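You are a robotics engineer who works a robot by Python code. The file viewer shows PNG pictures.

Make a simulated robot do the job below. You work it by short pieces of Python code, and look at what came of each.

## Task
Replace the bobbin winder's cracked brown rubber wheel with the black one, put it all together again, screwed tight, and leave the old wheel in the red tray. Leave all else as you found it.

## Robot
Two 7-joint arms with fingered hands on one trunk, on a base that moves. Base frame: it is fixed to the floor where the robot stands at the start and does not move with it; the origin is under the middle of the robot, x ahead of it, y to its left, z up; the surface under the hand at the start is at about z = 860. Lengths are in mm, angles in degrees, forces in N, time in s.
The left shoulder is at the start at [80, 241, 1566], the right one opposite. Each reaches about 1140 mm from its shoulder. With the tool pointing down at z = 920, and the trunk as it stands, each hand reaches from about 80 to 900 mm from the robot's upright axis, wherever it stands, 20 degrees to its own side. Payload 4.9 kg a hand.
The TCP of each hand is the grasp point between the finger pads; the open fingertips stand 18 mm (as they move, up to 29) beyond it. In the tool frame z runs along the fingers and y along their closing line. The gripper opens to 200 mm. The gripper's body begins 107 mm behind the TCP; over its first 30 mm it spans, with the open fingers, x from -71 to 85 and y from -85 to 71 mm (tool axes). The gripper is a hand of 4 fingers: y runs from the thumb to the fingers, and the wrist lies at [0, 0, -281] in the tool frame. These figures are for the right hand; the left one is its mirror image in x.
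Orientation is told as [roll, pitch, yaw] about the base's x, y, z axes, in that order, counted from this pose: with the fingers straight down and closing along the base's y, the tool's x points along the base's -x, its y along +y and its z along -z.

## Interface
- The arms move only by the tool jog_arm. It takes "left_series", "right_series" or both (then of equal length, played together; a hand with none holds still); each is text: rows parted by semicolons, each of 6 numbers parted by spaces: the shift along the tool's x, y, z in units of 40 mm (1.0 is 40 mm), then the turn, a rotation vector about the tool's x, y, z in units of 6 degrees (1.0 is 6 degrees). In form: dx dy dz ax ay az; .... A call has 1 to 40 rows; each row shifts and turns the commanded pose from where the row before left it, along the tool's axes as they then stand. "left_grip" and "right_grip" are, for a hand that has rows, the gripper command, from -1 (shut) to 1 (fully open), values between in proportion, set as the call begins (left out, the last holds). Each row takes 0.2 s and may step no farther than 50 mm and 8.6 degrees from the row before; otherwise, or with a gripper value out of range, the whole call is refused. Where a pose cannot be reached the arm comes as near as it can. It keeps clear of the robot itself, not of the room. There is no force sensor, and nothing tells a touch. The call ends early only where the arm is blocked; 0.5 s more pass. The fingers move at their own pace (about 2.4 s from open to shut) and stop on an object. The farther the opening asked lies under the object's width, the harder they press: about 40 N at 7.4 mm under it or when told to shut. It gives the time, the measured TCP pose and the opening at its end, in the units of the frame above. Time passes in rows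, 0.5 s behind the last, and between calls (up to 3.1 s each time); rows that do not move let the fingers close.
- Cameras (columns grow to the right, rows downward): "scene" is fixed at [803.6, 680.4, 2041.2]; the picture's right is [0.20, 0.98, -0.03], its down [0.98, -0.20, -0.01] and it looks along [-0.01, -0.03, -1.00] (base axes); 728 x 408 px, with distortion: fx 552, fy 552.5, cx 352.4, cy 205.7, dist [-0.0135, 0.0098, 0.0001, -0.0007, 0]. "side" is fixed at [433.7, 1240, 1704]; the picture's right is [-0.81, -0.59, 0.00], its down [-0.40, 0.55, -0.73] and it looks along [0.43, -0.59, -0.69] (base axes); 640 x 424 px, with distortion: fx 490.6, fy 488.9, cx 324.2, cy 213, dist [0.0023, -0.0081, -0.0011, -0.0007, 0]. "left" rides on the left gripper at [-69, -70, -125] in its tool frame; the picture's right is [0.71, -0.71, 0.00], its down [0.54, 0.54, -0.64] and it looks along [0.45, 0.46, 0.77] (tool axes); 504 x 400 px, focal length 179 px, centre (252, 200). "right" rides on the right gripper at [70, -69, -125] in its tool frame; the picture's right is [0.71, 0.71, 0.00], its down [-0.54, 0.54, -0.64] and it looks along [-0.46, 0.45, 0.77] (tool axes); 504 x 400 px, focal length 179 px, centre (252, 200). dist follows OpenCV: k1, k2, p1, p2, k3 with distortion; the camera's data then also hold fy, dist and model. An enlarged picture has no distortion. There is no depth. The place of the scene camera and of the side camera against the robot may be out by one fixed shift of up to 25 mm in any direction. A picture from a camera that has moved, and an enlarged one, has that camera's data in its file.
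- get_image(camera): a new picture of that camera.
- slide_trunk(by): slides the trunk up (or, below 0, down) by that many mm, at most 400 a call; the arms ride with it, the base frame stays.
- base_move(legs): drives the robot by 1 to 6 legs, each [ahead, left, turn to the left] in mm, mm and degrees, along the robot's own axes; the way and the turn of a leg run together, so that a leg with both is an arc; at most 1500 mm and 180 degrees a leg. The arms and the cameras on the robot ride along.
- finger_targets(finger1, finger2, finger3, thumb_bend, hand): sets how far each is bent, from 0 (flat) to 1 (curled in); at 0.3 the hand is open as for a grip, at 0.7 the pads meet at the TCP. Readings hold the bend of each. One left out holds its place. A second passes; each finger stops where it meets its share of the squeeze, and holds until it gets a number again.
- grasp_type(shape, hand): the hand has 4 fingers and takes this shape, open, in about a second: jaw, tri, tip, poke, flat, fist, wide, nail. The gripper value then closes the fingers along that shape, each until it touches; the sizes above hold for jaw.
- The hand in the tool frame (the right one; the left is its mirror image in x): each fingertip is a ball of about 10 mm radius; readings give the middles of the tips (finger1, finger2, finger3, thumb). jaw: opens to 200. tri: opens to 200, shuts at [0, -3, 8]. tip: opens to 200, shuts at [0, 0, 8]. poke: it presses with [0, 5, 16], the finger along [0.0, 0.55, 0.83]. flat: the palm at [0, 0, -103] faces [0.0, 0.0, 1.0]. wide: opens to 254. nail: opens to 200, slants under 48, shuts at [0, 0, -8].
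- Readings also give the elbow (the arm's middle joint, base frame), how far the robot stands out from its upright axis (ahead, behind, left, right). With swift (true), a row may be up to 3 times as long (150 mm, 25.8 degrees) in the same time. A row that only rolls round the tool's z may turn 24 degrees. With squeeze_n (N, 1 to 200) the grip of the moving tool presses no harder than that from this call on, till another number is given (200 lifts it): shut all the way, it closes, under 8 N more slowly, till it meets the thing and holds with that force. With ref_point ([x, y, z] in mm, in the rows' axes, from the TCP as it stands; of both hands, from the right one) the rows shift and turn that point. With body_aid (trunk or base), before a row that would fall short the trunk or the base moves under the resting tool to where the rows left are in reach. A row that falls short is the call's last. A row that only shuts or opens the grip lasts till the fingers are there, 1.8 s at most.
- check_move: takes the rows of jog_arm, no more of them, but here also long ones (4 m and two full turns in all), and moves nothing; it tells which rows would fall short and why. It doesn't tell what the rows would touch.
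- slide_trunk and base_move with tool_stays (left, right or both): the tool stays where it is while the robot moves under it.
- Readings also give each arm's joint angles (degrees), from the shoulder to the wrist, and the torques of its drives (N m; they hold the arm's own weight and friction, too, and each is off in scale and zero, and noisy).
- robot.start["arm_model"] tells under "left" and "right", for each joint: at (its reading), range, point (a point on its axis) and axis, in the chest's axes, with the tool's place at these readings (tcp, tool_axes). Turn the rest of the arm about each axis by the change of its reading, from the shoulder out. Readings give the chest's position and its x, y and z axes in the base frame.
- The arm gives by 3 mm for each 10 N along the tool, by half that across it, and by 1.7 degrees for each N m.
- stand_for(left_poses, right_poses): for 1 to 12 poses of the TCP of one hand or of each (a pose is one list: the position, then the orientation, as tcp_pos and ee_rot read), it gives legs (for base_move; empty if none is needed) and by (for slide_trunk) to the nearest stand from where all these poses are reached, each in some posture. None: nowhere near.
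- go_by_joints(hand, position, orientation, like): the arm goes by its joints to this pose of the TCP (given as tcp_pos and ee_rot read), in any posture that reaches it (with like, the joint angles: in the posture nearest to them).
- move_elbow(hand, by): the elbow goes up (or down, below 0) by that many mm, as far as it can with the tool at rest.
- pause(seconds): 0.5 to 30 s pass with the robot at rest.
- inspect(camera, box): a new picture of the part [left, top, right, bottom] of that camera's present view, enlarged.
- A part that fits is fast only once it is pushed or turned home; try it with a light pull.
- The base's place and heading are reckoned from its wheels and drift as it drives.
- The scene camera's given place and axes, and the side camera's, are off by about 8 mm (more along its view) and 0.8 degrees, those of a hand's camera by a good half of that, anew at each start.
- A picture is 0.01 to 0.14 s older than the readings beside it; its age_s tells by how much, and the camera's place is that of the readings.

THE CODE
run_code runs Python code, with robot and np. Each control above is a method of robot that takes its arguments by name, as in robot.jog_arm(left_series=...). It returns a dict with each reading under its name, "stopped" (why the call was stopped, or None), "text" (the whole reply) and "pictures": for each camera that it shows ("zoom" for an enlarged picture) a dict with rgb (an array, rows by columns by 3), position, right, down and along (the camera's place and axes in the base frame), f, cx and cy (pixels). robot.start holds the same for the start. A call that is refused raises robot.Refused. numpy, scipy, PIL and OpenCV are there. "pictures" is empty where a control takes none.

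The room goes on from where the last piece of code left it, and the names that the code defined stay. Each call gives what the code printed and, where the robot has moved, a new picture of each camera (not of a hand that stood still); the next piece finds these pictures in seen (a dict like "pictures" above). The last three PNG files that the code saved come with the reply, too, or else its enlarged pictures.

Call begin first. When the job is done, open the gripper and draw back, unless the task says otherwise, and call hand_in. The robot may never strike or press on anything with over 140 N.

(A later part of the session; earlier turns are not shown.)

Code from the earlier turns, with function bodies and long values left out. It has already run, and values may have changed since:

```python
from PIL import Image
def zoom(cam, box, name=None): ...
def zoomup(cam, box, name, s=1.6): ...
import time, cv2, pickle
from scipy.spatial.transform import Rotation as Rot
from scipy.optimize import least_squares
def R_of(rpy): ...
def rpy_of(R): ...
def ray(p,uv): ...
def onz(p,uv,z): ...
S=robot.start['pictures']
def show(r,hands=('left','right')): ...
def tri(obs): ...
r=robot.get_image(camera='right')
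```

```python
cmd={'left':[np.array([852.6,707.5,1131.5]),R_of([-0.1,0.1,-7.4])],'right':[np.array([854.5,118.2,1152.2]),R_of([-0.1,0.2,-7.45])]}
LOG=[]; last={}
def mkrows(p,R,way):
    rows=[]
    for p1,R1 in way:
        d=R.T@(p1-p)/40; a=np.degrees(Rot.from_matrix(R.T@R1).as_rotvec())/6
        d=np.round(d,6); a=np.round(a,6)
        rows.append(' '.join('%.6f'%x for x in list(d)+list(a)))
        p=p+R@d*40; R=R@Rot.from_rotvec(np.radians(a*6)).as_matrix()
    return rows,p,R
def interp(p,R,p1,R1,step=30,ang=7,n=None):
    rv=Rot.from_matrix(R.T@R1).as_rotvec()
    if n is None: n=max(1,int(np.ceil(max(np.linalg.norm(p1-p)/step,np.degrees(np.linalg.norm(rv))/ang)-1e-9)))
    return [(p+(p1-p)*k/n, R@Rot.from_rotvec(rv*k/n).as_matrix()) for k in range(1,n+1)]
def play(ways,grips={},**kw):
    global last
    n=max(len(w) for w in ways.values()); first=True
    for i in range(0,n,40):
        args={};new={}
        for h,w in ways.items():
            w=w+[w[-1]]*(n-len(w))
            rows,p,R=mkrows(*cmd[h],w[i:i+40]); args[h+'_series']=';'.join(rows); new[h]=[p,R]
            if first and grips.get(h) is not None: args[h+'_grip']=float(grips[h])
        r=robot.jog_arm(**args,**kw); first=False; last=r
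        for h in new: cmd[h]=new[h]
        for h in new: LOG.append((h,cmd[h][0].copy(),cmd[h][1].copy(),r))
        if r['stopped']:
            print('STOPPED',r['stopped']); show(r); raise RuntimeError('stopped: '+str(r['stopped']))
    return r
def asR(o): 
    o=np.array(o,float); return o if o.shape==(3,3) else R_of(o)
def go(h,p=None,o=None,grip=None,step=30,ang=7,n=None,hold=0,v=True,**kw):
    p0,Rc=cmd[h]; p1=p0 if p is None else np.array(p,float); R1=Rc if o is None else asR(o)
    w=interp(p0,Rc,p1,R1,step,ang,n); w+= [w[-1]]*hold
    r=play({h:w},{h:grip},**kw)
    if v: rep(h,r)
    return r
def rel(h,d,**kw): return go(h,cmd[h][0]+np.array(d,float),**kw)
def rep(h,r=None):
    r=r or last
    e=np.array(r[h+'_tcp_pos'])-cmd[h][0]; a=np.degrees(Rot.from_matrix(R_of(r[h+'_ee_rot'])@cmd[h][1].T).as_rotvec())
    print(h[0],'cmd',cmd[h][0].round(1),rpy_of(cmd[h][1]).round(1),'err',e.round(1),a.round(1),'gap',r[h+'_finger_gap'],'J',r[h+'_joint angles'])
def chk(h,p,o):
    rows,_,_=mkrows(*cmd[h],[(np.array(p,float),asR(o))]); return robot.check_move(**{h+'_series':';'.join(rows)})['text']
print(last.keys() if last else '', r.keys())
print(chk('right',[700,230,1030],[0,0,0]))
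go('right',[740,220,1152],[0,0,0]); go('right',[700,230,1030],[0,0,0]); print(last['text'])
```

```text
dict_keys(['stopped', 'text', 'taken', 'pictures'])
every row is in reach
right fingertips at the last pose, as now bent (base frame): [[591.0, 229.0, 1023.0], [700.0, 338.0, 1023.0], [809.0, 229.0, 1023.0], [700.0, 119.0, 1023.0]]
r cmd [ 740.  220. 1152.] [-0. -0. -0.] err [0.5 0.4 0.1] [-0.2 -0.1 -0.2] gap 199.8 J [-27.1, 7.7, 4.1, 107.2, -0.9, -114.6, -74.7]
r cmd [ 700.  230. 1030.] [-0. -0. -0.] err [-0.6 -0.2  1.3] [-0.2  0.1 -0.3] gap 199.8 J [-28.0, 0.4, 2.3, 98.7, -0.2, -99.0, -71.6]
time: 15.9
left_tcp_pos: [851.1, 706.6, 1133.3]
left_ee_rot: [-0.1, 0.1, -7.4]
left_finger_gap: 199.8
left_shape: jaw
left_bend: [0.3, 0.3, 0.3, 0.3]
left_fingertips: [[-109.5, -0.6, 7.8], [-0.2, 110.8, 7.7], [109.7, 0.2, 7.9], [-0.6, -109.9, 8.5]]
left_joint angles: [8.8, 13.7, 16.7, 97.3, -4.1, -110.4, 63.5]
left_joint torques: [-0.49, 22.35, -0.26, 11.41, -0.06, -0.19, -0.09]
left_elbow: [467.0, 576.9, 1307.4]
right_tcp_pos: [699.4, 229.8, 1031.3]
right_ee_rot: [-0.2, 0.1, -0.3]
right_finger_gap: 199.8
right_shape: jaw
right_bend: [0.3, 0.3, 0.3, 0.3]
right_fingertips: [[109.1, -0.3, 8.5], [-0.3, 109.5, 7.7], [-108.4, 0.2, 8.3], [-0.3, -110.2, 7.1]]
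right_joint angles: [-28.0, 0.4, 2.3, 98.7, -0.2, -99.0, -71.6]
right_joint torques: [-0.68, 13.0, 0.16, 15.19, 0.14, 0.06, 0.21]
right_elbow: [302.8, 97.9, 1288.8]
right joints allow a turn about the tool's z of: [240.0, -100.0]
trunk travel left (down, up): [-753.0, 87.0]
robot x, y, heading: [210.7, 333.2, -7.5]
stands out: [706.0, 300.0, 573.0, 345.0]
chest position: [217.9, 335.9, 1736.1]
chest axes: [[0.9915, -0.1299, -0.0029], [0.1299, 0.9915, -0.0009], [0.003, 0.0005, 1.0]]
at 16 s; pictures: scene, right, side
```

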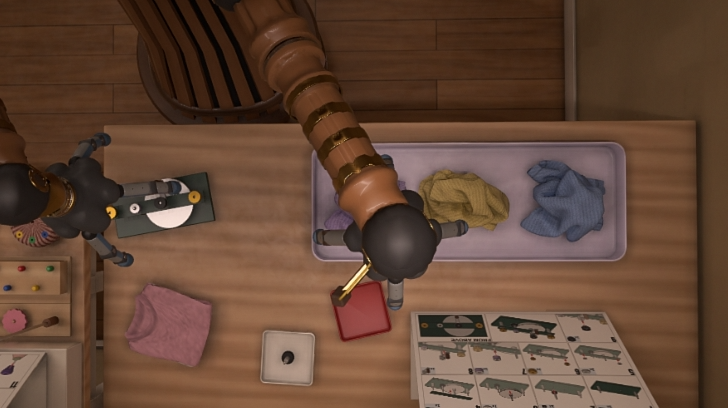

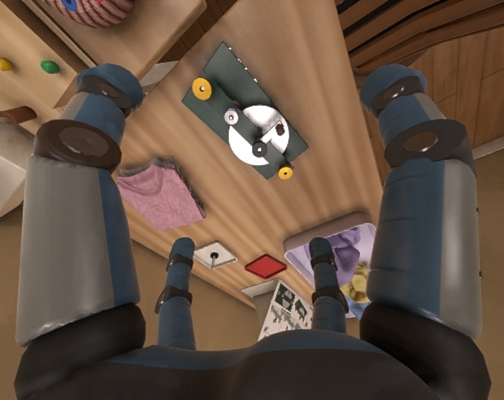

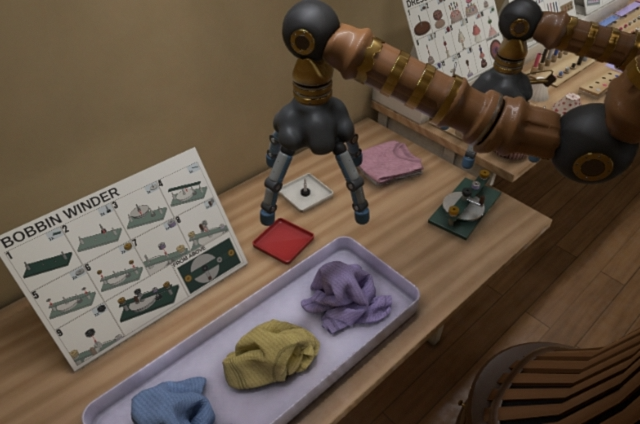

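```python
def proj(p,X):
    X=np.atleast_2d(X)-np.array(p['position'],float)
    z=X@np.array(p['along']); return np.c_[p['f']*(X@np.array(p['right']))/z+p['cx'], p['f']*(X@np.array(p['down']))/z+p['cy']]
def camT(h,p,R):   # nominal camera pose in the tool frame, from a picture and its readings
    Rc=np.c_[p['right'],p['down'],p['along']]; return R.T@(np.array(p['position'])-p_), R.T@Rc
for h,src,pic in (('right',last,seen['right']),('left',robot.start,S['left'])):
    R=R_of(src[h+'_ee_rot']); t=R.T@(np.array(pic['position'])-src[h+'_tcp_pos']); Rc=R.T@np.c_[pic['right'],pic['down'],pic['along']]
    print(h,t,Rc.round(4).tolist())
    globals()['NOM_'+h]=(t,Rot.from_matrix(Rc).as_matrix())
CAL={'right':[np.array([70.,-69,-125]),NOM_right[1]],'left':[np.array([-69.,-70,-125]),NOM_left[1]]}
SHOTS=[]
def campose(h,p=None,R=None):
    if p is None: p,R=cmd[h]
    return p+R@CAL[h][0], R@CAL[h][1]
def wide(h):
    c,Rc=campose(h); return dict(position=c,right=Rc[:,0],down=Rc[:,1],along=Rc[:,2],f=179.4,cx=252.,cy=200.)
def look(h,X,w=84,name=None,s=1.0,tag=None):
    u,v=proj(wide(h),X)[0]; hh=w*400/504
    l=int(np.clip(round(u-w/2),0,504-w)); t=int(np.clip(round(v-hh/2),0,400-np.ceil(hh)))
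    p=robot.inspect(camera=h,box=[l,t,l+int(w),t+int(round(hh))])['pictures']['zoom']
    d=dict(p); d.update(hand=h,cp=cmd[h][0].copy(),cR=cmd[h][1].copy(),mp=np.array(last[h+'_tcp_pos']),mR=R_of(last[h+'_ee_rot']),J=last[h+'_joint angles'],tag=tag,id=len(SHOTS))
    SHOTS.append(d)
    if name: save(d['rgb'],name,s)
    return d
def save(a,name,s=1.0):
    im=Image.fromarray(a)
    if s!=1: im=im.resize((int(im.width*s),int(im.height*s)),Image.BICUBIC)
    im.save(name)
def grid(ims,name,cols=2,s=1.0):
    ims=[i['rgb'] if isinstance(i,dict) else i for i in ims]
    H=max(i.shape[0] for i in ims);W=max(i.shape[1] for i in ims); rows=-(-len(ims)//cols)
    G=np.zeros((rows*H,cols*W,3),np.uint8)
    for k,i in enumerate(ims): G[(k//cols)*H:(k//cols)*H+i.shape[0],(k%cols)*W:(k%cols)*W+i.shape[1]]=i
    save(G,name,s)
for n,a,b,c in (('nutR',(110,213),(202,89),None),('nutL',(194,197),(286,173),None),('black',(161,202),(260,149),None)):
    print(n,tri([(S['scene'],a),(seen['right'],b)]))
d=look('right',[700,240,830],200,'a.png',2); print(d['rgb'].shape,d['f'],d['cx'],d['cy'])
```

```text
right [  68.15  -70.99 -125.33] [[0.709, -0.5386, -0.4552], [0.7052, 0.543, 0.456], [0.0017, -0.6442, 0.7648]]
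left [ -70.26  -69.74 -125.5 ] [[0.7081, 0.5423, 0.4522], [-0.7061, 0.5412, 0.4567], [0.0029, -0.6426, 0.7662]]
nutR (array([704.25, 141.14, 885.42]), [1.12, 1.12])
nutL (array([707.1 , 322.48, 878.52]), [1.72, 1.72])
black (array([705.1 , 253.71, 888.26]), [2.8, 2.8])
(400, 504, 3) 451.2 241.9 382.4
at 16 s; pictures: a.png
```

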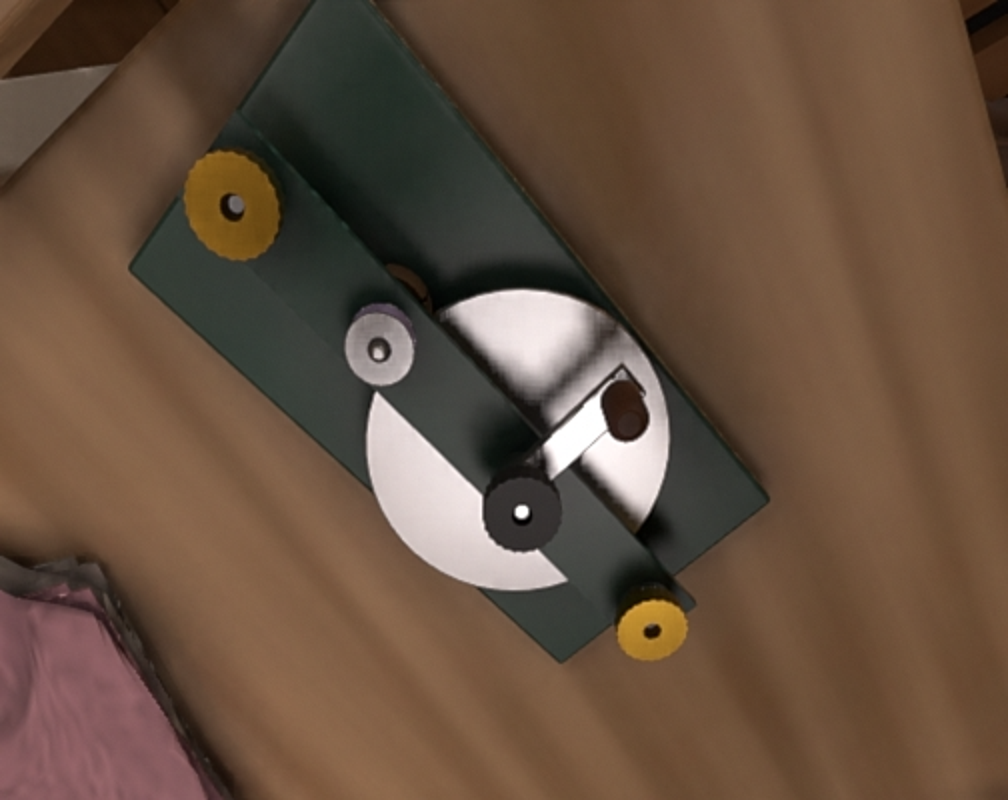

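```python
W0=np.array([705,235,850.])
def yawgo(h,yaw,p=None,**kw):
    # go to tool-down with given yaw along an explicit, unwrapped yaw path
    y0=YAW[h]; p0=cmd[h][0].copy(); p1=p0 if p is None else np.array(p,float)
    step=kw.pop('step',30); ang=kw.pop('ang',None); v=kw.pop('v',True); grip=kw.pop('grip',None); hold=kw.pop('hold',0)
    if ang is None: ang=20 if np.linalg.norm(p1-p0)<1e-6 else 8
    n=max(1,int(np.ceil(max(abs(yaw-y0)/ang,np.linalg.norm(p1-p0)/step)-1e-9)))
    assert np.allclose(cmd[h][1],R_of([0,0,y0]),atol=2e-3), 'not at tool-down yaw'
    w=[(p0+(p1-p0)*k/n,R_of([0,0,y0+(yaw-y0)*k/n])) for k in range(1,n+1)]; w+=[w[-1]]*hold
    r=play({h:w},{h:grip},**kw); YAW[h]=yaw
    if v: rep(h,r)
    return r
YAW={'right':0.,'left':-7.4}
go('right',[705,250,975])
ims=[]
for y in (0,45,90,-45,-90,-135,-180,-225):
    yawgo('right',y); robot.pause(seconds=0.5)
    ims.append(look('right',W0,220,tag='cal'))
grid(ims[:4],'a.png'); grid(ims[4:],'b.png')
```

```text
r cmd [705. 250. 975.] [-0. -0. -0.] err [0.2 1.1 1.3] [-0.2  0.1 -0.2] gap 199.8 J [-29.0, 2.0, 1.0, 89.5, -0.3, -91.4, -69.3]
r cmd [705. 250. 975.] [-0. -0. -0.] err [0.  0.9 1.2] [-0.1  0.  -0.3] gap 199.8 J [-29.0, 2.0, 1.0, 89.5, -0.2, -91.3, -69.3]
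r cmd [705. 250. 975.] [-0. -0. 45.] err [0.7 1.1 1.4] [-0.3  0.3  0.2] gap 199.8 J [-27.4, 2.1, -0.6, 89.3, -0.2, -91.5, -114.7]
r cmd [705. 250. 975.] [-0.  0. 90.] err [0.5 0.7 1.4] [-0.1 -0.   0.2] gap 199.8 J [-25.9, 1.9, -2.0, 89.5, -0.1, -91.2, -159.7]
r cmd [705. 250. 975.] [  0.  -0. -45.] err [1.  0.4 1. ] [-0.2  0.1 -0.4] gap 199.8 J [-27.2, 2.0, -0.7, 89.4, -0.2, -91.3, -24.1]
r cmd [705. 250. 975.] [  0.  -0. -90.] err [ 0.5 -0.5  0.5] [ 0.   0.3 -0.3] gap 199.8 J [-27.7, 2.0, -0.2, 89.3, 0.1, -91.3, 20.6]
r cmd [705. 250. 975.] [   0.    0. -135.] err [0.3 1.3 1.3] [-0.1  0.1 -0.2] gap 199.8 J [-28.2, 2.0, 0.3, 89.4, -0.1, -91.3, 65.8]
r cmd [705. 250. 975.] [  0.   0. 180.] err [ 0.8 -0.9  1.1] [-0.  -0.1 -0.6] gap 199.8 J [-28.6, 2.0, 0.9, 89.4, -0.1, -91.2, 110.8]
r cmd [705. 250. 975.] [ -0.   0. 135.] err [1.1 0.6 1. ] [-0.4 -0.1 -0.2] gap 199.8 J [-29.3, 1.9, 1.4, 89.4, -0.4, -91.1, 155.6]
at 29 s; pictures: scene, right, side, a.png, b.png
```

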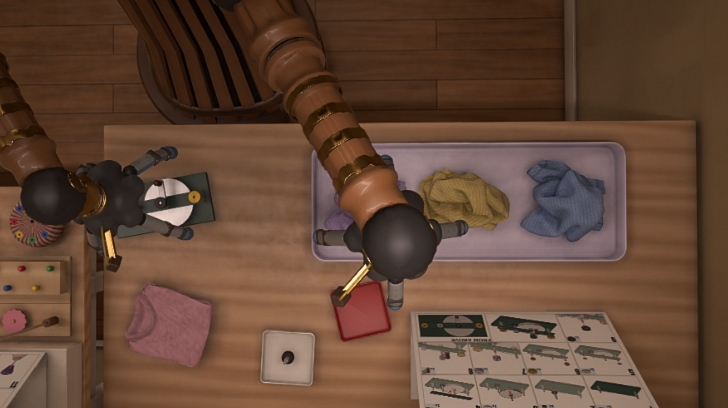

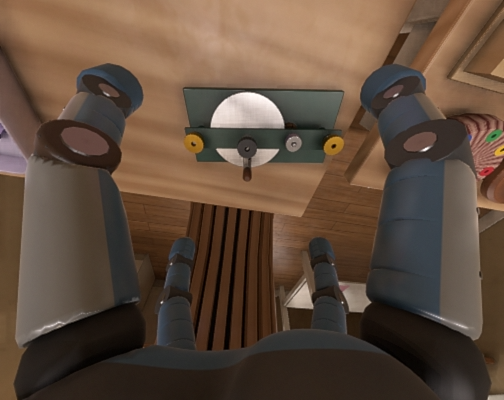

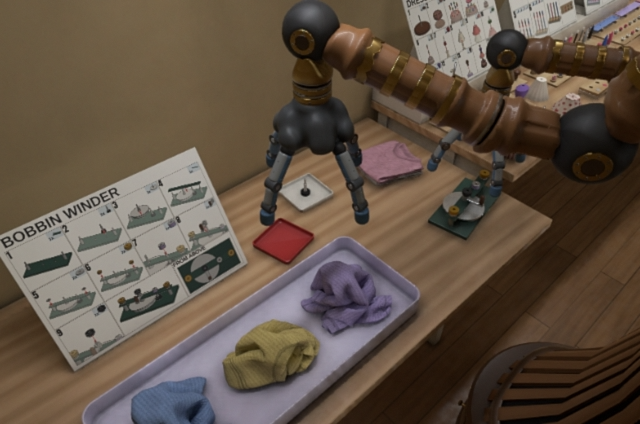

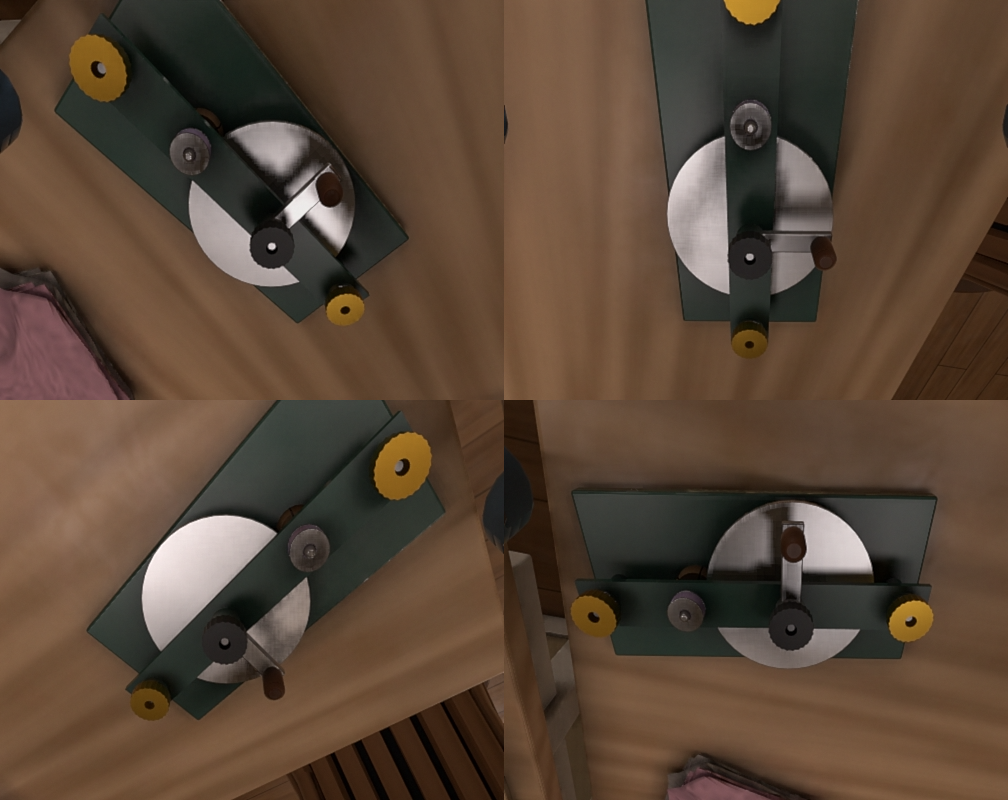

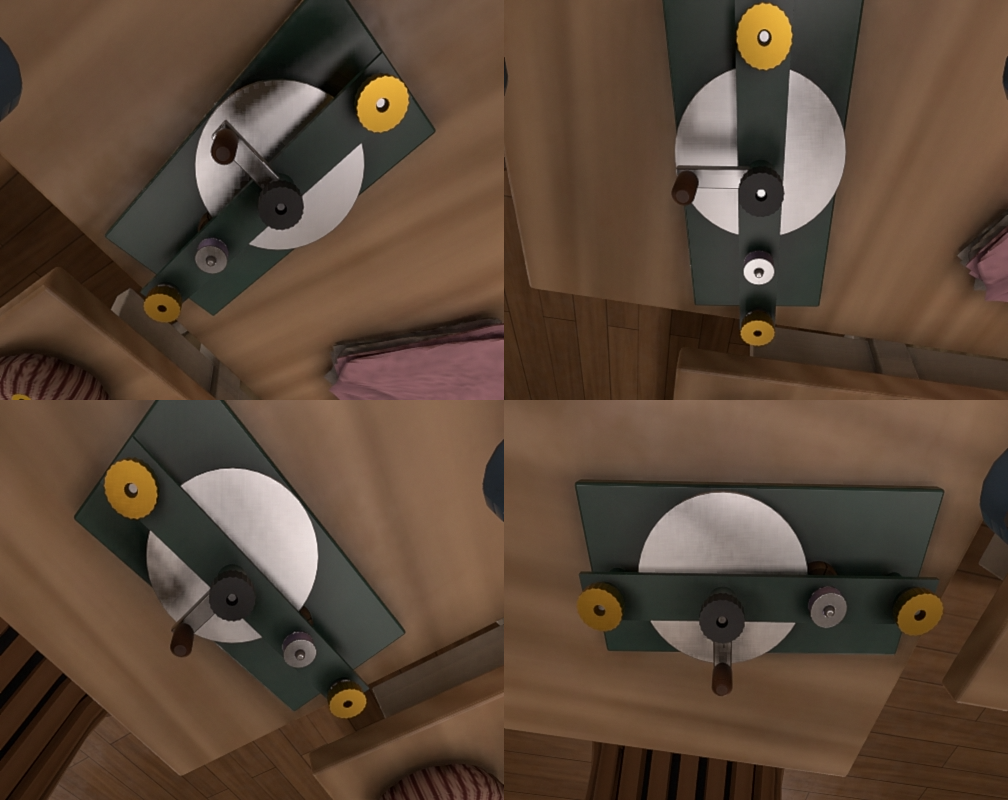

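```python
def offs(h,k=None):
    L=[l for l in LOG if l[0]==h][-k if k else 0:]
    e=np.array([np.array(l[3][h+'_tcp_pos'])-l[1] for l in L]); a=np.array([np.degrees(Rot.from_matrix(R_of(l[3][h+'_ee_rot'])@l[2].T).as_rotvec()) for l in L])
    return e.mean(0),e.std(0),a.mean(0),a.std(0),len(L)
print(offs('right'))
man={1:dict(nutR=(98,68),black=(272,246),nutL=(345,310)),2:dict(black=(245,257),nutL=(245,344)),3:dict(nutR=(402,66),black=(224,243),nutL=(149,305)),4:dict(nutR=(89,217),black=(287,230),nutL=(407,222)),5:dict(nutL=(383,104),black=(281,209),nutR=(162,308)),6:dict(nutL=(260,37),black=(257,193),nutR=(253,332)),7:dict(nutL=(131,89),black=(232,199),nutR=(347,304)),8:dict(nutL=(95,209),black=(218,221),nutR=(416,214))}
def view(d,cal=None,meas=False):
    if 'hand' not in d or d['hand'] not in CAL: return d
    t,Rc=cal or CAL[d['hand']]
    p,R=(d['mp'],d['mR']) if meas else (d['cp'],d['cR'])
    Rw=R@Rc
    return dict(position=p+R@t,right=Rw[:,0],down=Rw[:,1],along=Rw[:,2],f=d['f'],cx=d['cx'],cy=d['cy'],rgb=d['rgb'])
NOM={h:[CAL[h][0].copy(),CAL[h][1].copy()] for h in CAL}
def calib(h,obs,P0,meas=False,fixed=(),show_res=True):
    names=[n for n in P0 if n not in fixed and any(o[1]==n for o in obs)]
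    def unpack(x):
        cal=(NOM[h][0]+x[:3],NOM[h][1]@Rot.from_rotvec(np.radians(x[3:6])).as_matrix())
        P=dict(P0); P.update({n:x[6+3*i:9+3*i] for i,n in enumerate(names)}); return cal,P
    def res(x):
        cal,P=unpack(x); out=[]
        for k,n,uv in obs:
            v=view(SHOTS[k],cal,meas); z=(P[n]-v['position'])@v['along']
            out+=list((proj(v,P[n])[0]-uv)*z/v['f']/0.3)
        return np.r_[out,x[:3]/4,x[3:6]/0.5]
    x0=np.r_[np.zeros(6),np.concatenate([P0[n] for n in names]) if names else []]
    s=least_squares(res,x0,loss='soft_l1'); cal,P=unpack(s.x); rr=res(s.x)[:-6].reshape(-1,2)*0.3
    sd=np.sqrt(np.diag(np.linalg.inv(s.jac.T@s.jac)))
    print('cal',s.x[:6],'sd',sd[:6],'rms mm',np.sqrt((rr**2).mean()).round(3))
    for n in names: print(n,P[n])
    if show_res:
        for k in sorted(set(o[0] for o in obs)): print(k,[(o[1],rr[i].round(2).tolist()) for i,o in enumerate(obs) if o[0]==k])
    return cal,P
obs=[(k,n,np.array(uv,float)) for k in man for n,uv in man[k].items()]
P=dict(nutR=np.array([704,141,880.]),nutL=np.array([707,322,880.]),black=np.array([705,253,890.]))
c2,P2=calib('right',obs,P,meas=True,show_res=False)
c1,P=calib('right',obs,P)
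```

```text
(array([0.45, 0.45, 1.05]), array([0.46, 0.67, 0.39]), array([-0.16,  0.06, -0.21]), array([0.11, 0.13, 0.22]), 11)
cal [-5.26  4.82  1.25  0.51  0.07 -0.07] sd [5.18 5.18 4.27 0.36 0.37 0.41] rms mm 0.713
nutR [706.83 146.75 883.49]
nutL [709.22 321.73 884.01]
black [708.4  255.17 896.47]
cal [-58.91  57.98  -0.    -0.07   0.06   0.05] sd [5.81 5.79 4.   0.46 0.47 0.48] rms mm 0.117
nutR [ 705.25  232.67 1063.99]
nutL [ 705.63  261.97 1064.04]
black [ 705.49  250.8  1065.98]
1 [('nutR', [0.04, 0.26]), ('black', [-0.02, 0.38]), ('nutL', [0.02, 0.25])]
2 [('black', [0.05, 0.11]), ('nutL', [0.03, 0.04])]
3 [('nutR', [0.04, 0.06]), ('black', [0.06, 0.0]), ('nutL', [0.05, -0.01])]
4 [('nutR', [-0.1, 0.03]), ('black', [-0.16, -0.01]), ('nutL', [-0.15, 0.03])]
5 [('nutL', [-0.06, -0.11]), ('black', [-0.11, -0.23]), ('nutR', [-0.15, -0.22])]
6 [('nutL', [-0.01, -0.13]), ('black', [-0.03, 0.01]), ('nutR', [-0.0, -0.02])]
7 [('nutL', [0.06, 0.02]), ('black', [0.04, -0.02]), ('nutR', [0.02, -0.0])]
8 [('nutL', [0.09, -0.04]), ('black', [0.08, -0.14]), ('nutR', [0.17, -0.08])]
at 29 s; pictures: none, as the robot has not moved
```

```python
from scipy.ndimage import map_coordinates, gaussian_filter, gaussian_filter1d
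P=dict(P2)
def samp(v,X,img=None):
    uv=proj(v,X.reshape(-1,3)); img=v['rgb'].astype(np.float32) if img is None else img
    out=np.stack([map_coordinates(img[...,c],[uv[:,1]-0.5,uv[:,0]-0.5],order=1,cval=np.nan) for c in range(3)],-1)
    return out.reshape(X.shape[:-1]+(3,))
def ortho(v,C,half,res=0.1,U=(0,-1,0),V=(-1,0,0)):
    # picture on a plane: right = -y, down = -x (as seen from the robot, from above)
    g=np.arange(-half,half,res)+res/2; a,b=np.meshgrid(g,g)
    X=np.array(C,float)+a[...,None]*np.array(U,float)+b[...,None]*np.array(V,float)
    return np.nan_to_num(samp(v,X)).clip(0,255).astype(np.uint8)
def fitcircle(v,C,r,searches=(2.5,1.2,0.6),n=120,fixr=False,arc=None,gamma=0.6):
    C=np.array(C,float).copy(); img=gaussian_filter((v['rgb'].astype(np.float32)/255)**gamma,(0.8,0.8,0))
    th=np.linspace(0,2*np.pi,n,endpoint=False) if arc is None else np.radians(np.linspace(arc[0],arc[1],n))
    D=np.c_[np.cos(th),np.sin(th),0*th]; r0=r
    for s in searches:
        rr=r+np.arange(-s,s+1e-6,0.04)
        pr=samp(v,C+D[:,None,:]*rr[None,:,None],img)
        g=np.linalg.norm(np.gradient(gaussian_filter1d(pr,1.5,axis=1),axis=1),axis=2)
        ok=~np.isnan(g).any(1); g=np.nan_to_num(g); k=g.argmax(1); ok&=(k>0)&(k<len(rr)-1)
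        if ok.sum()<n/5: return None
        pts=(C+D*rr[k][:,None])[ok,:2]
        f=lambda x:np.linalg.norm(pts-x[:2],axis=1)-(r0 if fixr else x[2])
        x=least_squares(f,[C[0],C[1],r],loss='cauchy',f_scale=s/4).x
        C[:2]=x[:2]; r=r0 if fixr else x[2]; e=f(x)
    return dict(C=C,r=r,uv=proj(v,C)[0],mad=float(np.median(abs(e))),n=int(ok.sum()))
def findring(v,C,r,half=8,gamma=0.6):
    # coarse search for a circle of radius r near C
    res=0.2; o=ortho(v,C,half+r+1,res).astype(np.float32); o=gaussian_filter((o/255)**gamma,(1,1,0))
    gx=np.gradient(o,axis=1);gy=np.gradient(o,axis=0); m=np.sqrt(np.sqrt((gx**2+gy**2).sum(2)))
    k=int(r/res)+3; yy,xx=np.mgrid[-k:k+1,-k:k+1]; ker=np.exp(-(np.hypot(xx,yy)-r/res)**2/2).astype(np.float32)
    sc=cv2.matchTemplate(m.astype(np.float32),ker,cv2.TM_CCORR); j,i=np.unravel_index(sc.argmax(),sc.shape)
    a=(i+k+0.5)*res-(half+r+1); b=(j+k+0.5)*res-(half+r+1)
    return np.array(C,float)+np.array([-b,-a,0])
def visible(h,X,m=25):
    u,v=proj(wide(h),X)[0]; return m<u<504-m and m<v<300 and (135<u<365 or v<55)
CAL['right']=list(c2)
yawgo('right',-90,[690,280,975])
poses=[([690,280,975],[0,0,-90]),([750,250,1000],[0,0,-90]),([740,240,965],[0,0,-45]),([680,250,1030],[0,0,-45]),([720,280,965],[0,0,0]),
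       ([700,250,975],[0,-22,-45]),([700,250,975],[22,0,-45]),([700,250,975],[-22,0,-45]),([700,250,975],[0,18,-45]),([705,250,975],[0,0,-45])]
for p,o in poses:
    if chk('right',p,o).startswith('every'):
        go('right',p,o); robot.pause(seconds=0.5)
        for n in P:
            if visible('right',P[n]): look('right',P[n],84,tag=n)
    else: print('skip',p,o)
YAW['right']=-45
grid([s for s in SHOTS if s['tag'] in P][:12],'a.png',4,0.6)
```

```text
r cmd [690. 280. 975.] [  0.  -0. -90.] err [-1.5  0.6  0.6] [0.  0.  0.1] gap 199.8 J [-27.7, 1.6, -4.3, 89.8, 0.2, -91.3, 24.4]
r cmd [690. 280. 975.] [  0.  -0. -90.] err [-1.3  0.7  0.9] [ 0.   0.1 -0.1] gap 199.8 J [-27.7, 1.6, -4.3, 89.8, 0.2, -91.3, 24.6]
r cmd [ 750.  250. 1000.] [  0.  -0. -90.] err [-0.1 -2.8  2.1] [ 0.1  0.3 -0.1] gap 199.8 J [-24.2, 7.3, -1.8, 86.6, 0.4, -93.9, 18.7]
r cmd [740. 240. 965.] [  0.  -0. -45.] err [-0.1  0.1  0.5] [-0.  -0.1 -0.1] gap 199.8 J [-21.0, 5.9, -4.9, 83.4, 0.4, -88.9, -26.5]
r cmd [ 680.  250. 1030.] [  0.  -0. -45.] err [ 1.1 -2.3  0.7] [-0.1 -0.1 -0.2] gap 199.8 J [-22.4, -1.2, -6.4, 100.4, -0.2, -99.0, -23.6]
r cmd [720. 280. 965.] [-0. -0. -0.] err [ 1.3 -0.8  0.8] [-0.4 -0.   0.1] gap 199.8 J [-22.7, 5.4, -8.8, 84.0, 0.5, -89.3, -66.1]
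r cmd [700. 250. 975.] [ -0. -22. -45.] err [ 0.  -2.1  1.6] [ 0.3 -0.3 -0.4] gap 199.8 J [-26.8, -2.9, -13.1, 91.8, -22.2, -84.0, -10.9]
r cmd [700. 250. 975.] [ 22.   0. -45.] err [ 0.4 -2.   1.3] [ 0.2 -0.1 -0.1] gap 199.8 J [-18.1, -10.4, -2.5, 99.0, 11.8, -69.8, -34.2]
r cmd [700. 250. 975.] [-22.   0. -45.] err [0.6 0.3 1.2] [-0.   0.3  0.3] gap 199.8 J [-25.3, 15.0, -9.8, 70.5, -4.4, -106.1, -18.9]
r cmd [700. 250. 975.] [  0.  18. -45.] err [ 0.1 -0.   1.1] [-0.1  0.1 -0.1] gap 199.8 J [-17.6, 7.0, -1.7, 81.6, 15.4, -98.2, -32.1]
r cmd [705. 250. 975.] [  0.  -0. -45.] err [-0.2  0.3  0.6] [ 0.2  0.1 -0. ] gap 199.8 J [-21.7, 1.9, -6.3, 89.5, 0.4, -91.1, -24.4]
at 52 s; pictures: scene, right, side, a.png
```

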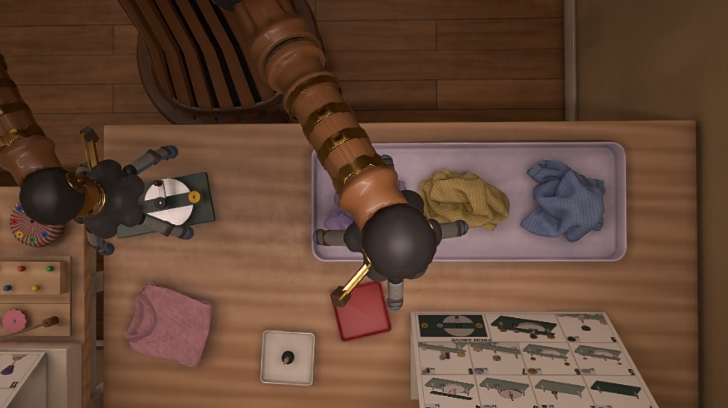

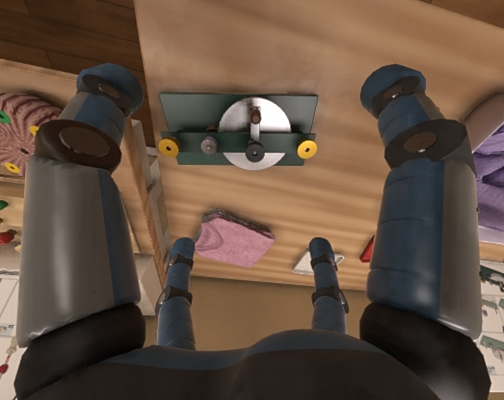

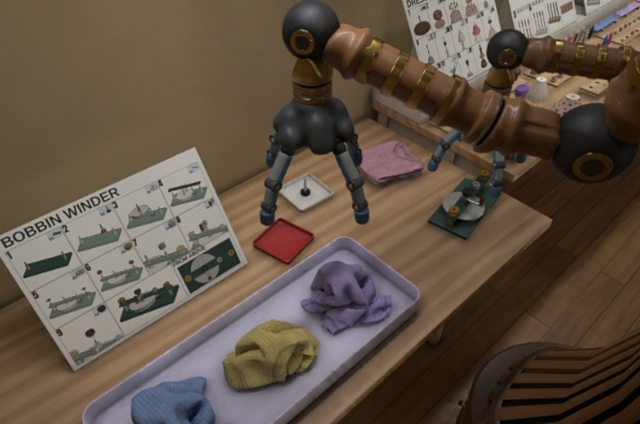

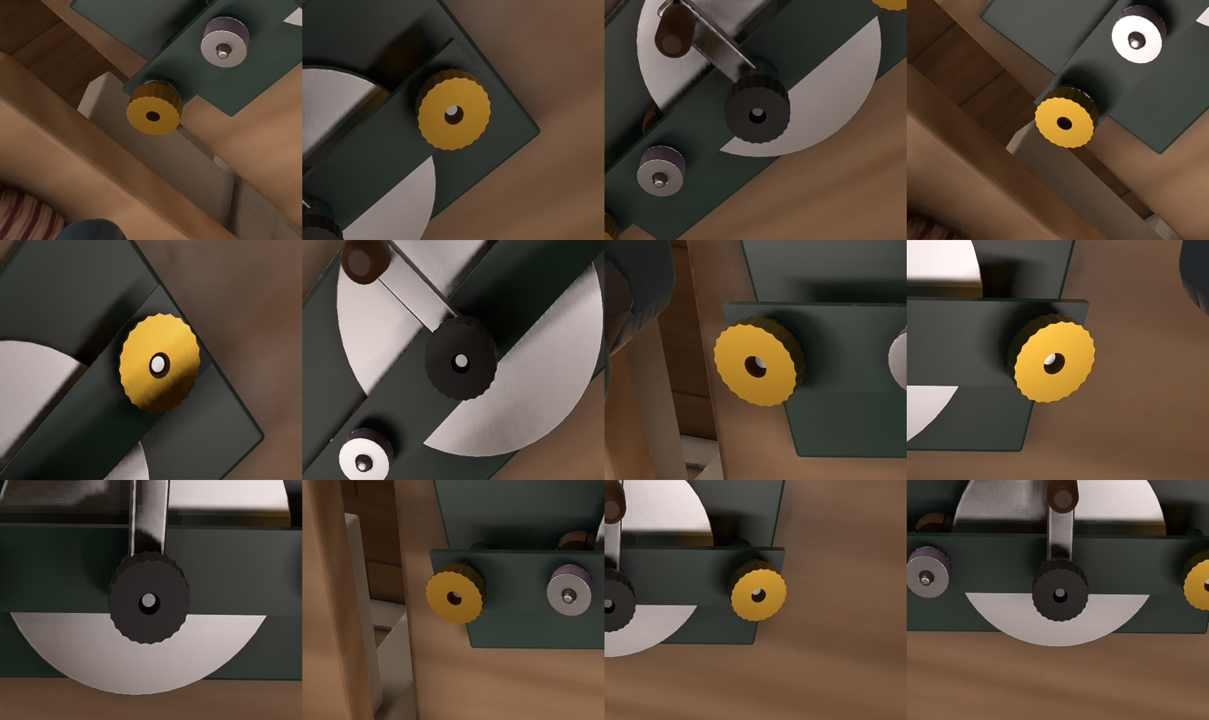

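```python
def fithole(v,C,r=3.4,rface=7,n=90,fr=0.5):
    C=np.array(C,float).copy(); img=gaussian_filter(np.log(v['rgb'].astype(np.float32)+8),(0.7,0.7,0))
    th=np.linspace(0,2*np.pi,n,endpoint=False); D=np.c_[np.cos(th),np.sin(th),0*th]
    for it in range(3):
        rr=np.arange(rface,0.8,-0.03); pr=samp(v,C+D[:,None,:]*rr[None,:,None],img)
        if np.isnan(pr).any(): return None
        lin=np.exp(pr); face=np.median(lin[:,:40],axis=1,keepdims=True); dist=np.linalg.norm(lin-face,axis=2)/np.linalg.norm(face,axis=2)
        k=(dist>0.3).argmax(1); ok=k>0
        if ok.sum()<n/3: return None
        pts=(C+D*rr[k][:,None])[ok,:2]
        f=lambda x:np.linalg.norm(pts-x[:2],axis=1)-x[2]
        x=least_squares(f,[C[0],C[1],r],loss='cauchy',f_scale=0.15).x; C[:2]=x[:2]; r=x[2]
    return dict(C=C,r=r,uv=proj(v,C)[0],mad=float(np.median(abs(f(x)))),n=int(ok.sum()))
def feats(ids,P):
    obs=[]
    for k in ids:
        s=SHOTS[k]; v=view(s)
        for n in ([s['tag']] if s['tag'] in P else list(P)):
            uv=proj(v,P[n])[0]
            if not(15<uv[0]<489 and 15<uv[1]<385): continue
            C=findring(v,P[n],13.5,half=7) 
            f=fithole(v,C)
            if f and f['mad']<0.12 and 2.8<f['r']<4.4: obs.append((k,n,f['uv']))
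            else: print('bad',k,n,f and (round(f['r'],2),round(f['mad'],2)))
    return obs
ids=[s['id'] for s in SHOTS if s['tag']]
obsR=feats(ids,P); print(len(obsR))
c2,P2=calib('right',obsR,P,meas=True)
c1,P1=calib('right',obsR,P)
```

```text
bad 2 black (np.float64(3.42), 0.12)
51
cal [-2.22  0.5   6.38  0.41  0.1   0.66] sd [0.72 0.74 0.85 0.14 0.19 0.17] rms mm 0.669
nutR [705.96 141.53 868.59]
nutL [710.13 324.75 868.88]
black [708.49 254.93 882.62]
1 [('nutR', [-0.74, 1.37]), ('nutL', [-0.87, 1.45]), ('black', [-0.86, 1.49])]
2 [('nutL', [-0.89, -0.1])]
3 [('nutR', [0.0, 0.06]), ('nutL', [0.01, -0.08]), ('black', [0.46, -0.17])]
4 [('nutR', [-1.1, 0.6]), ('nutL', [-1.17, -0.26]), ('black', [-1.21, 0.19])]
5 [('nutR', [-0.33, -0.16]), ('nutL', [-0.05, -1.12]), ('black', [-0.13, -0.68])]
6 [('nutR', [-0.09, 0.31]), ('nutL', [-0.19, 0.63]), ('black', [-0.1, 0.65])]
7 [('nutR', [-0.84, -0.49]), ('nutL', [-0.84, -0.02]), ('black', [-0.8, -0.08])]
8 [('nutR', [0.0, -0.92]), ('nutL', [0.35, 0.35]), ('black', [0.58, -0.04])]
9 [('nutR', [0.19, 1.4])]
10 [('nutL', [0.28, 1.2])]
11 [('black', [0.33, 1.41])]
12 [('nutR', [0.28, -0.33])]
13 [('nutL', [0.36, 0.02])]
14 [('black', [0.44, -0.32])]
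15 [('nutR', [-0.81, -0.04])]
16 [('nutL', [-0.8, 0.29])]
17 [('black', [-0.64, 0.22])]
18 [('nutR', [0.86, -0.18])]
19 [('nutL', [0.85, -0.12])]
20 [('black', [0.9, 0.02])]
21 [('nutR', [1.99, -0.61])]
22 [('nutL', [1.12, 0.07])]
23 [('black', [1.3, -0.32])]
24 [('nutR', [0.69, 0.18])]
25 [('nutL', [0.72, -0.93])]
26 [('black', [0.69, -0.29])]
27 [('nutL', [0.34, -0.33])]
28 [('black', [0.93, -0.3])]
29 [('nutR', [-0.57, -0.69])]
30 [('nutL', [-0.62, -0.08])]
31 [('black', [-0.73, -0.35])]
32 [('nutR', [0.17, 0.39])]
33 [('nutL', [0.17, 0.99])]
34 [('black', [0.36, 0.74])]
35 [('nutR', [-0.3, -0.35])]
36 [('nutL', [-0.12, 0.11])]
37 [('black', [-0.07, 0.08])]
cal [ 0.73  0.1   8.6  -0.26 -0.19 -0.07] sd [0.61 0.64 0.69 0.14 0.15 0.13] rms mm 0.646
nutR [706.86 142.11 868.12]
nutL [708.91 324.76 867.46]
black [708.1  255.35 880.8 ]
1 [('nutR', [0.19, 2.01]), ('nutL', [0.21, 1.82]), ('black', [0.28, 2.09])]
2 [('nutL', [0.19, -0.0])]
3 [('nutR', [0.07, 0.22]), ('nutL', [0.37, 0.12]), ('black', [-0.21, 0.52])]
4 [('nutR', [-0.5, 0.9]), ('nutL', [-0.72, 0.66]), ('black', [-0.67, 0.74])]
5 [('nutR', [-0.31, -1.09]), ('nutL', [-0.12, -0.94]), ('black', [-0.33, -0.97])]
6 [('nutR', [0.14, -0.63]), ('nutL', [-0.18, -0.82]), ('black', [-0.14, -0.68])]
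7 [('nutR', [0.06, 0.56]), ('nutL', [0.63, -0.23]), ('black', [0.14, -0.11])]
8 [('nutR', [1.4, -0.66]), ('nutL', [0.65, -0.9]), ('black', [0.23, -0.88])]
9 [('nutR', [-0.23, -0.86])]
10 [('nutL', [-0.23, -0.64])]
11 [('black', [-0.37, -0.68])]
12 [('nutR', [-1.13, 0.17])]
13 [('nutL', [-1.29, 0.33])]
14 [('black', [-1.31, 0.32])]
15 [('nutR', [0.23, 0.1])]
16 [('nutL', [0.31, 0.24])]
17 [('black', [0.15, 0.16])]
18 [('nutR', [-0.31, -0.03])]
19 [('nutL', [-0.82, 0.23])]
20 [('black', [-0.68, 0.12])]
21 [('nutR', [-0.5, -0.3])]
22 [('nutL', [0.19, -0.57])]
23 [('black', [0.07, -0.22])]
24 [('nutR', [0.03, 0.19])]
25 [('nutL', [-0.12, 0.67])]
26 [('black', [-0.26, 0.32])]
27 [('nutL', [-0.1, -0.06])]
28 [('black', [-0.3, -0.1])]
29 [('nutR', [0.14, 0.05])]
30 [('nutL', [0.14, 0.12])]
31 [('black', [-0.0, 0.05])]
32 [('nutR', [0.44, 0.21])]
33 [('nutL', [0.29, 0.38])]
34 [('black', [0.33, 0.28])]
35 [('nutR', [1.28, -0.97])]
36 [('nutL', [1.4, -0.53])]
37 [('black', [1.07, -0.68])]
at 52 s; pictures: none, as the robot has not moved
```

```python
CAL['right']=[(c1[0]+c2[0])/2,Rot.from_matrix([c1[1],c2[1]]).mean().as_matrix()]
P={n:(P1[n]+P2[n])/2 for n in P1}
print(chk('right',[660,-60,1130],[0,0,-45]))
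go('right',[705,200,1130]); go('right',[660,-80,1130])
print(chk('left',[705,250,975],[0,0,0]))
yawgo('left',0,[740,450,1100]); yawgo('left',0,[705,260,1030]); yawgo('left',0,[705,250,975]); print([l for l in last['text'].split('\n') if 'allow' in l])
n0=len(SHOTS)
def calshots(h):
    robot.pause(seconds=0.5)
    for n in P:
        if visible(h,P[n]): look(h,P[n],84,tag=n)
for y in (0,-45,-90,45,90,135,180,225):
    yawgo('left',y); calshots('left')
```

```text
every row is in reach
right fingertips at the last pose, as now bent (base frame): [[583.0, 16.0, 1123.0], [738.0, 17.0, 1123.0], [737.0, -138.0, 1123.0], [582.0, -138.0, 1123.0]]
r cmd [ 705.  200. 1130.] [  0.  -0. -45.] err [ 1.2 -1.2 -0.3] [-0.1 -0.1 -0. ] gap 199.8 J [-18.3, 2.3, -3.9, 110.7, 0.1, -112.8, -30.2]
r cmd [ 660.  -80. 1130.] [  0.  -0. -45.] err [-0.6 -2.8  1.2] [-0.1  0.1 -0. ] gap 199.8 J [0.4, -1.1, 14.8, 114.4, 0.2, -113.2, -67.5]
every row is in reach
left fingertips at the last pose, as now bent (base frame): [[813.0, 250.0, 968.0], [703.0, 360.0, 968.0], [593.0, 250.0, 968.0], [703.0, 140.0, 968.0]]
l cmd [ 740.  450. 1100.] [0. 0. 0.] err [-1.4 -0.1  1.2] [ 0.1 -0.  -0.3] gap 199.8 J [-10.6, -2.3, 2.6, 111.6, 0.0, -109.2, 105.2]
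l cmd [ 705.  260. 1030.] [0. 0. 0.] err [-1.9  0.2  4.8] [ 0.4  0.1 -0.2] gap 199.8 J [-22.1, 3.6, -9.8, 95.6, 0.4, -99.1, 129.1]
l cmd [705. 250. 975.] [0. 0. 0.] err [-1.   0.1  3.5] [ 0.4  0.2 -0.1] gap 199.8 J [-22.6, 4.7, -10.2, 86.7, 0.7, -91.5, 130.1]
["left joints allow a turn about the tool's z of: [300.0, -40.0]"]
l cmd [705. 250. 975.] [0. 0. 0.] err [-1.4  0.4  3.8] [ 0.3 -0.  -0.2] gap 199.8 J [-22.6, 4.6, -10.2, 86.8, 0.7, -91.4, 130.0]
l cmd [705. 250. 975.] [  0.   0. -45.] err [-0.8 -0.   3.4] [-0.1  0.1 -0.3] gap 199.8 J [-20.7, 4.4, -12.2, 86.9, 1.1, -91.1, 85.1]
l cmd [705. 250. 975.] [ -0.   0. -90.] err [-1.4  0.2  0.8] [ 0.1  0.2 -0.4] gap 199.8 J [-18.9, 4.7, -14.3, 86.5, 1.2, -91.2, 40.3]
l cmd [705. 250. 975.] [ 0. -0. 45.] err [-2.6 -0.6  2.1] [-0.   0.3  0.2] gap 199.8 J [-51.2, 4.7, 20.8, 86.7, -1.5, -91.1, 173.0]
l cmd [705. 250. 975.] [ 0. -0. 90.] err [-1.5 -1.1  1.2] [-0.1  0.2  0.3] gap 199.8 J [-81.2, 60.5, 124.9, 86.8, -56.7, -58.4, 162.8]
l cmd [705. 250. 975.] [ -0.  -0. 135.] err [-1.9  1.5  3.1] [ -0.4  -0.5 -19. ] gap 199.8 J [-62.7, 77.9, 146.7, 87.5, -70.7, -34.2, 171.4]
l cmd [705. 250. 975.] [  -0.   -0. -180.] err [-2.5  1.2  2.3] [ -0.2  -0.3 -63.6] gap 199.8 J [-62.6, 77.9, 146.7, 87.4, -71.0, -34.2, 172.1]
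l cmd [705. 250. 975.] [  -0.    0. -135.] err [-1.3  3.9  2.5] [   0.1   -1.2 -106.9] gap 199.8 J [-62.4, 78.0, 147.0, 88.1, -69.2, -34.1, 171.6]
at 81 s; pictures: scene, right, left, side, 164_zoom.png, 165_zoom.png, 166_zoom.png
```

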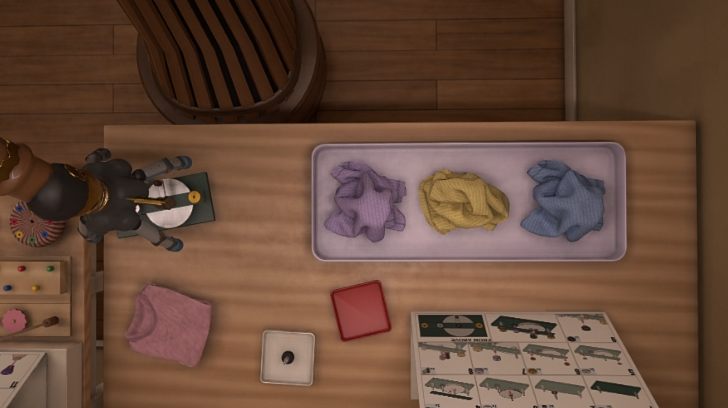

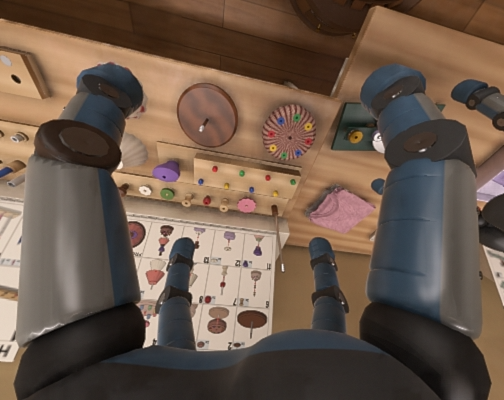

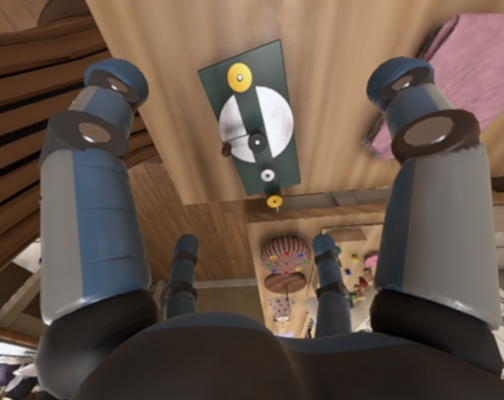

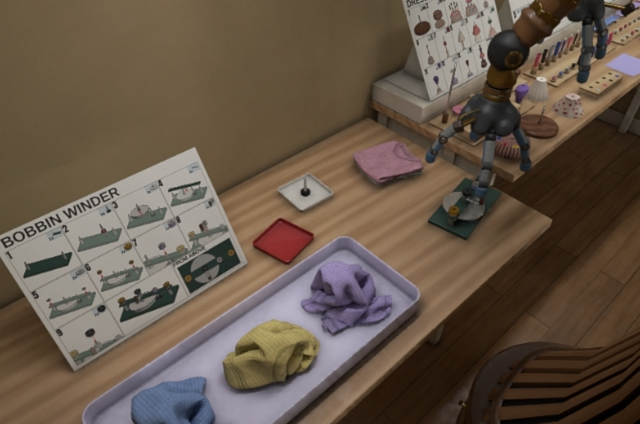

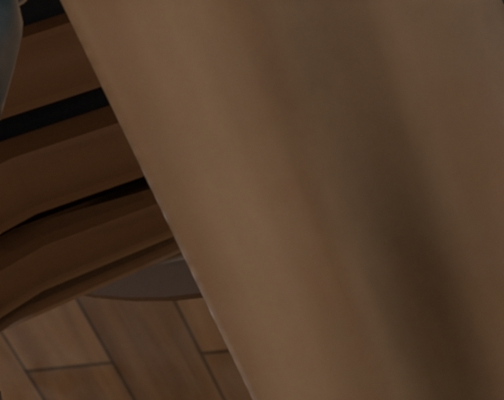

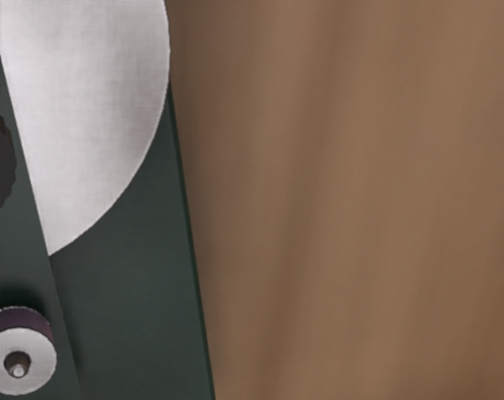

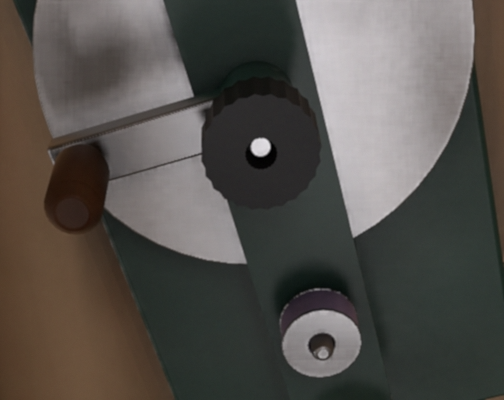

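```python
print(last['text']); print([k for k in last if k not in robot.start])
r=robot.jog_arm(left_series='0 0 0 0 0 0'); print(r['text'])
```

```text
time: 80.7
left_tcp_pos: [703.7, 253.9, 977.5]
left_ee_rot: [-0.2, 1.0, 118.1]
left_finger_gap: 199.8
left_shape: jaw
left_bend: [0.3, 0.3, 0.3, 0.3]
left_fingertips: [[-109.5, -0.6, 7.8], [-0.2, 110.8, 7.7], [109.7, 0.2, 7.9], [-0.6, -109.9, 8.5]]
left_joint angles: [-62.4, 78.0, 147.0, 88.1, -69.2, -34.1, 171.6]
left_joint torques: [-0.65, 30.76, -8.83, 0.93, -0.23, -0.2, -0.03]
left_elbow: [492.3, 169.0, 1609.5]
left hand out of reach, approached as far as the arm can: row 1 (row 1: joint 3, 7 at its end (1 is at the shoulder); short by 1.0 mm and 13.0 degrees)
right_tcp_pos: [660.3, -83.2, 1130.2]
right_ee_rot: [-0.1, 0.0, -45.0]
right_finger_gap: 199.8
right_shape: jaw
right_bend: [0.3, 0.3, 0.3, 0.3]
right_fingertips: [[109.1, -0.3, 8.5], [-0.2, 109.7, 7.0], [-108.4, 0.2, 8.3], [-0.3, -110.2, 7.1]]
right_joint angles: [0.3, -1.1, 14.7, 114.4, 0.2, -113.1, -67.3]
right_joint torques: [-0.63, 11.94, 0.09, 14.71, 0.02, 0.03, 0.26]
right_elbow: [288.2, 70.1, 1287.9]
left joints allow a turn about the tool's z of: [360.0, 0.0]
trunk travel left (down, up): [-753.0, 87.0]
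robot x, y, heading: [210.7, 333.2, -7.5]
stands out: [602.0, 300.0, 343.0, 459.0]
chest position: [217.7, 330.0, 1734.9]
chest axes: [[0.9915, -0.1299, -0.0031], [0.1299, 0.9915, 0.0019], [0.0029, -0.0023, 1.0]]
['left hand out of reach, approached as far as the arm can', "left joints allow a turn about the tool's z of"]
time: 81.5
left_tcp_pos: [703.8, 253.8, 977.5]
left_ee_rot: [-0.2, 1.0, 118.1]
left_finger_gap: 199.8
left_shape: jaw
left_bend: [0.3, 0.3, 0.3, 0.3]
left_fingertips: [[-109.5, -0.6, 7.8], [-0.2, 110.8, 7.7], [109.7, 0.2, 7.9], [-0.6, -109.9, 8.5]]
left_joint angles: [-62.4, 78.0, 147.0, 88.1, -69.2, -34.1, 171.5]
left_joint torques: [-1.41, 30.69, -8.26, 1.16, -0.02, -0.15, -0.04]
left_elbow: [492.3, 169.0, 1609.5]
right_tcp_pos: [660.3, -83.3, 1130.2]
right_ee_rot: [-0.1, 0.0, -45.0]
right_finger_gap: 199.8
right_shape: jaw
right_bend: [0.3, 0.3, 0.3, 0.3]
right_fingertips: [[109.1, -0.3, 8.5], [-0.2, 109.7, 7.0], [-108.4, 0.2, 8.3], [-0.3, -110.2, 7.1]]
right_joint angles: [0.3, -1.1, 14.7, 114.4, 0.2, -113.1, -67.3]
right_joint torques: [-0.63, 11.93, 0.21, 14.73, 0.1, 0.01, 0.25]
right_elbow: [288.2, 70.1, 1287.9]
left joints allow a turn about the tool's z of: [360.0, 0.0]
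trunk travel left (down, up): [-753.0, 87.0]
robot x, y, heading: [210.7, 333.2, -7.5]
stands out: [602.0, 300.0, 343.0, 459.0]
chest position: [217.7, 329.9, 1734.9]
chest axes: [[0.9915, -0.1299, -0.0031], [0.1299, 0.9915, 0.0019], [0.0029, -0.0023, 1.0]]
at 82 s; pictures: scene, side
```

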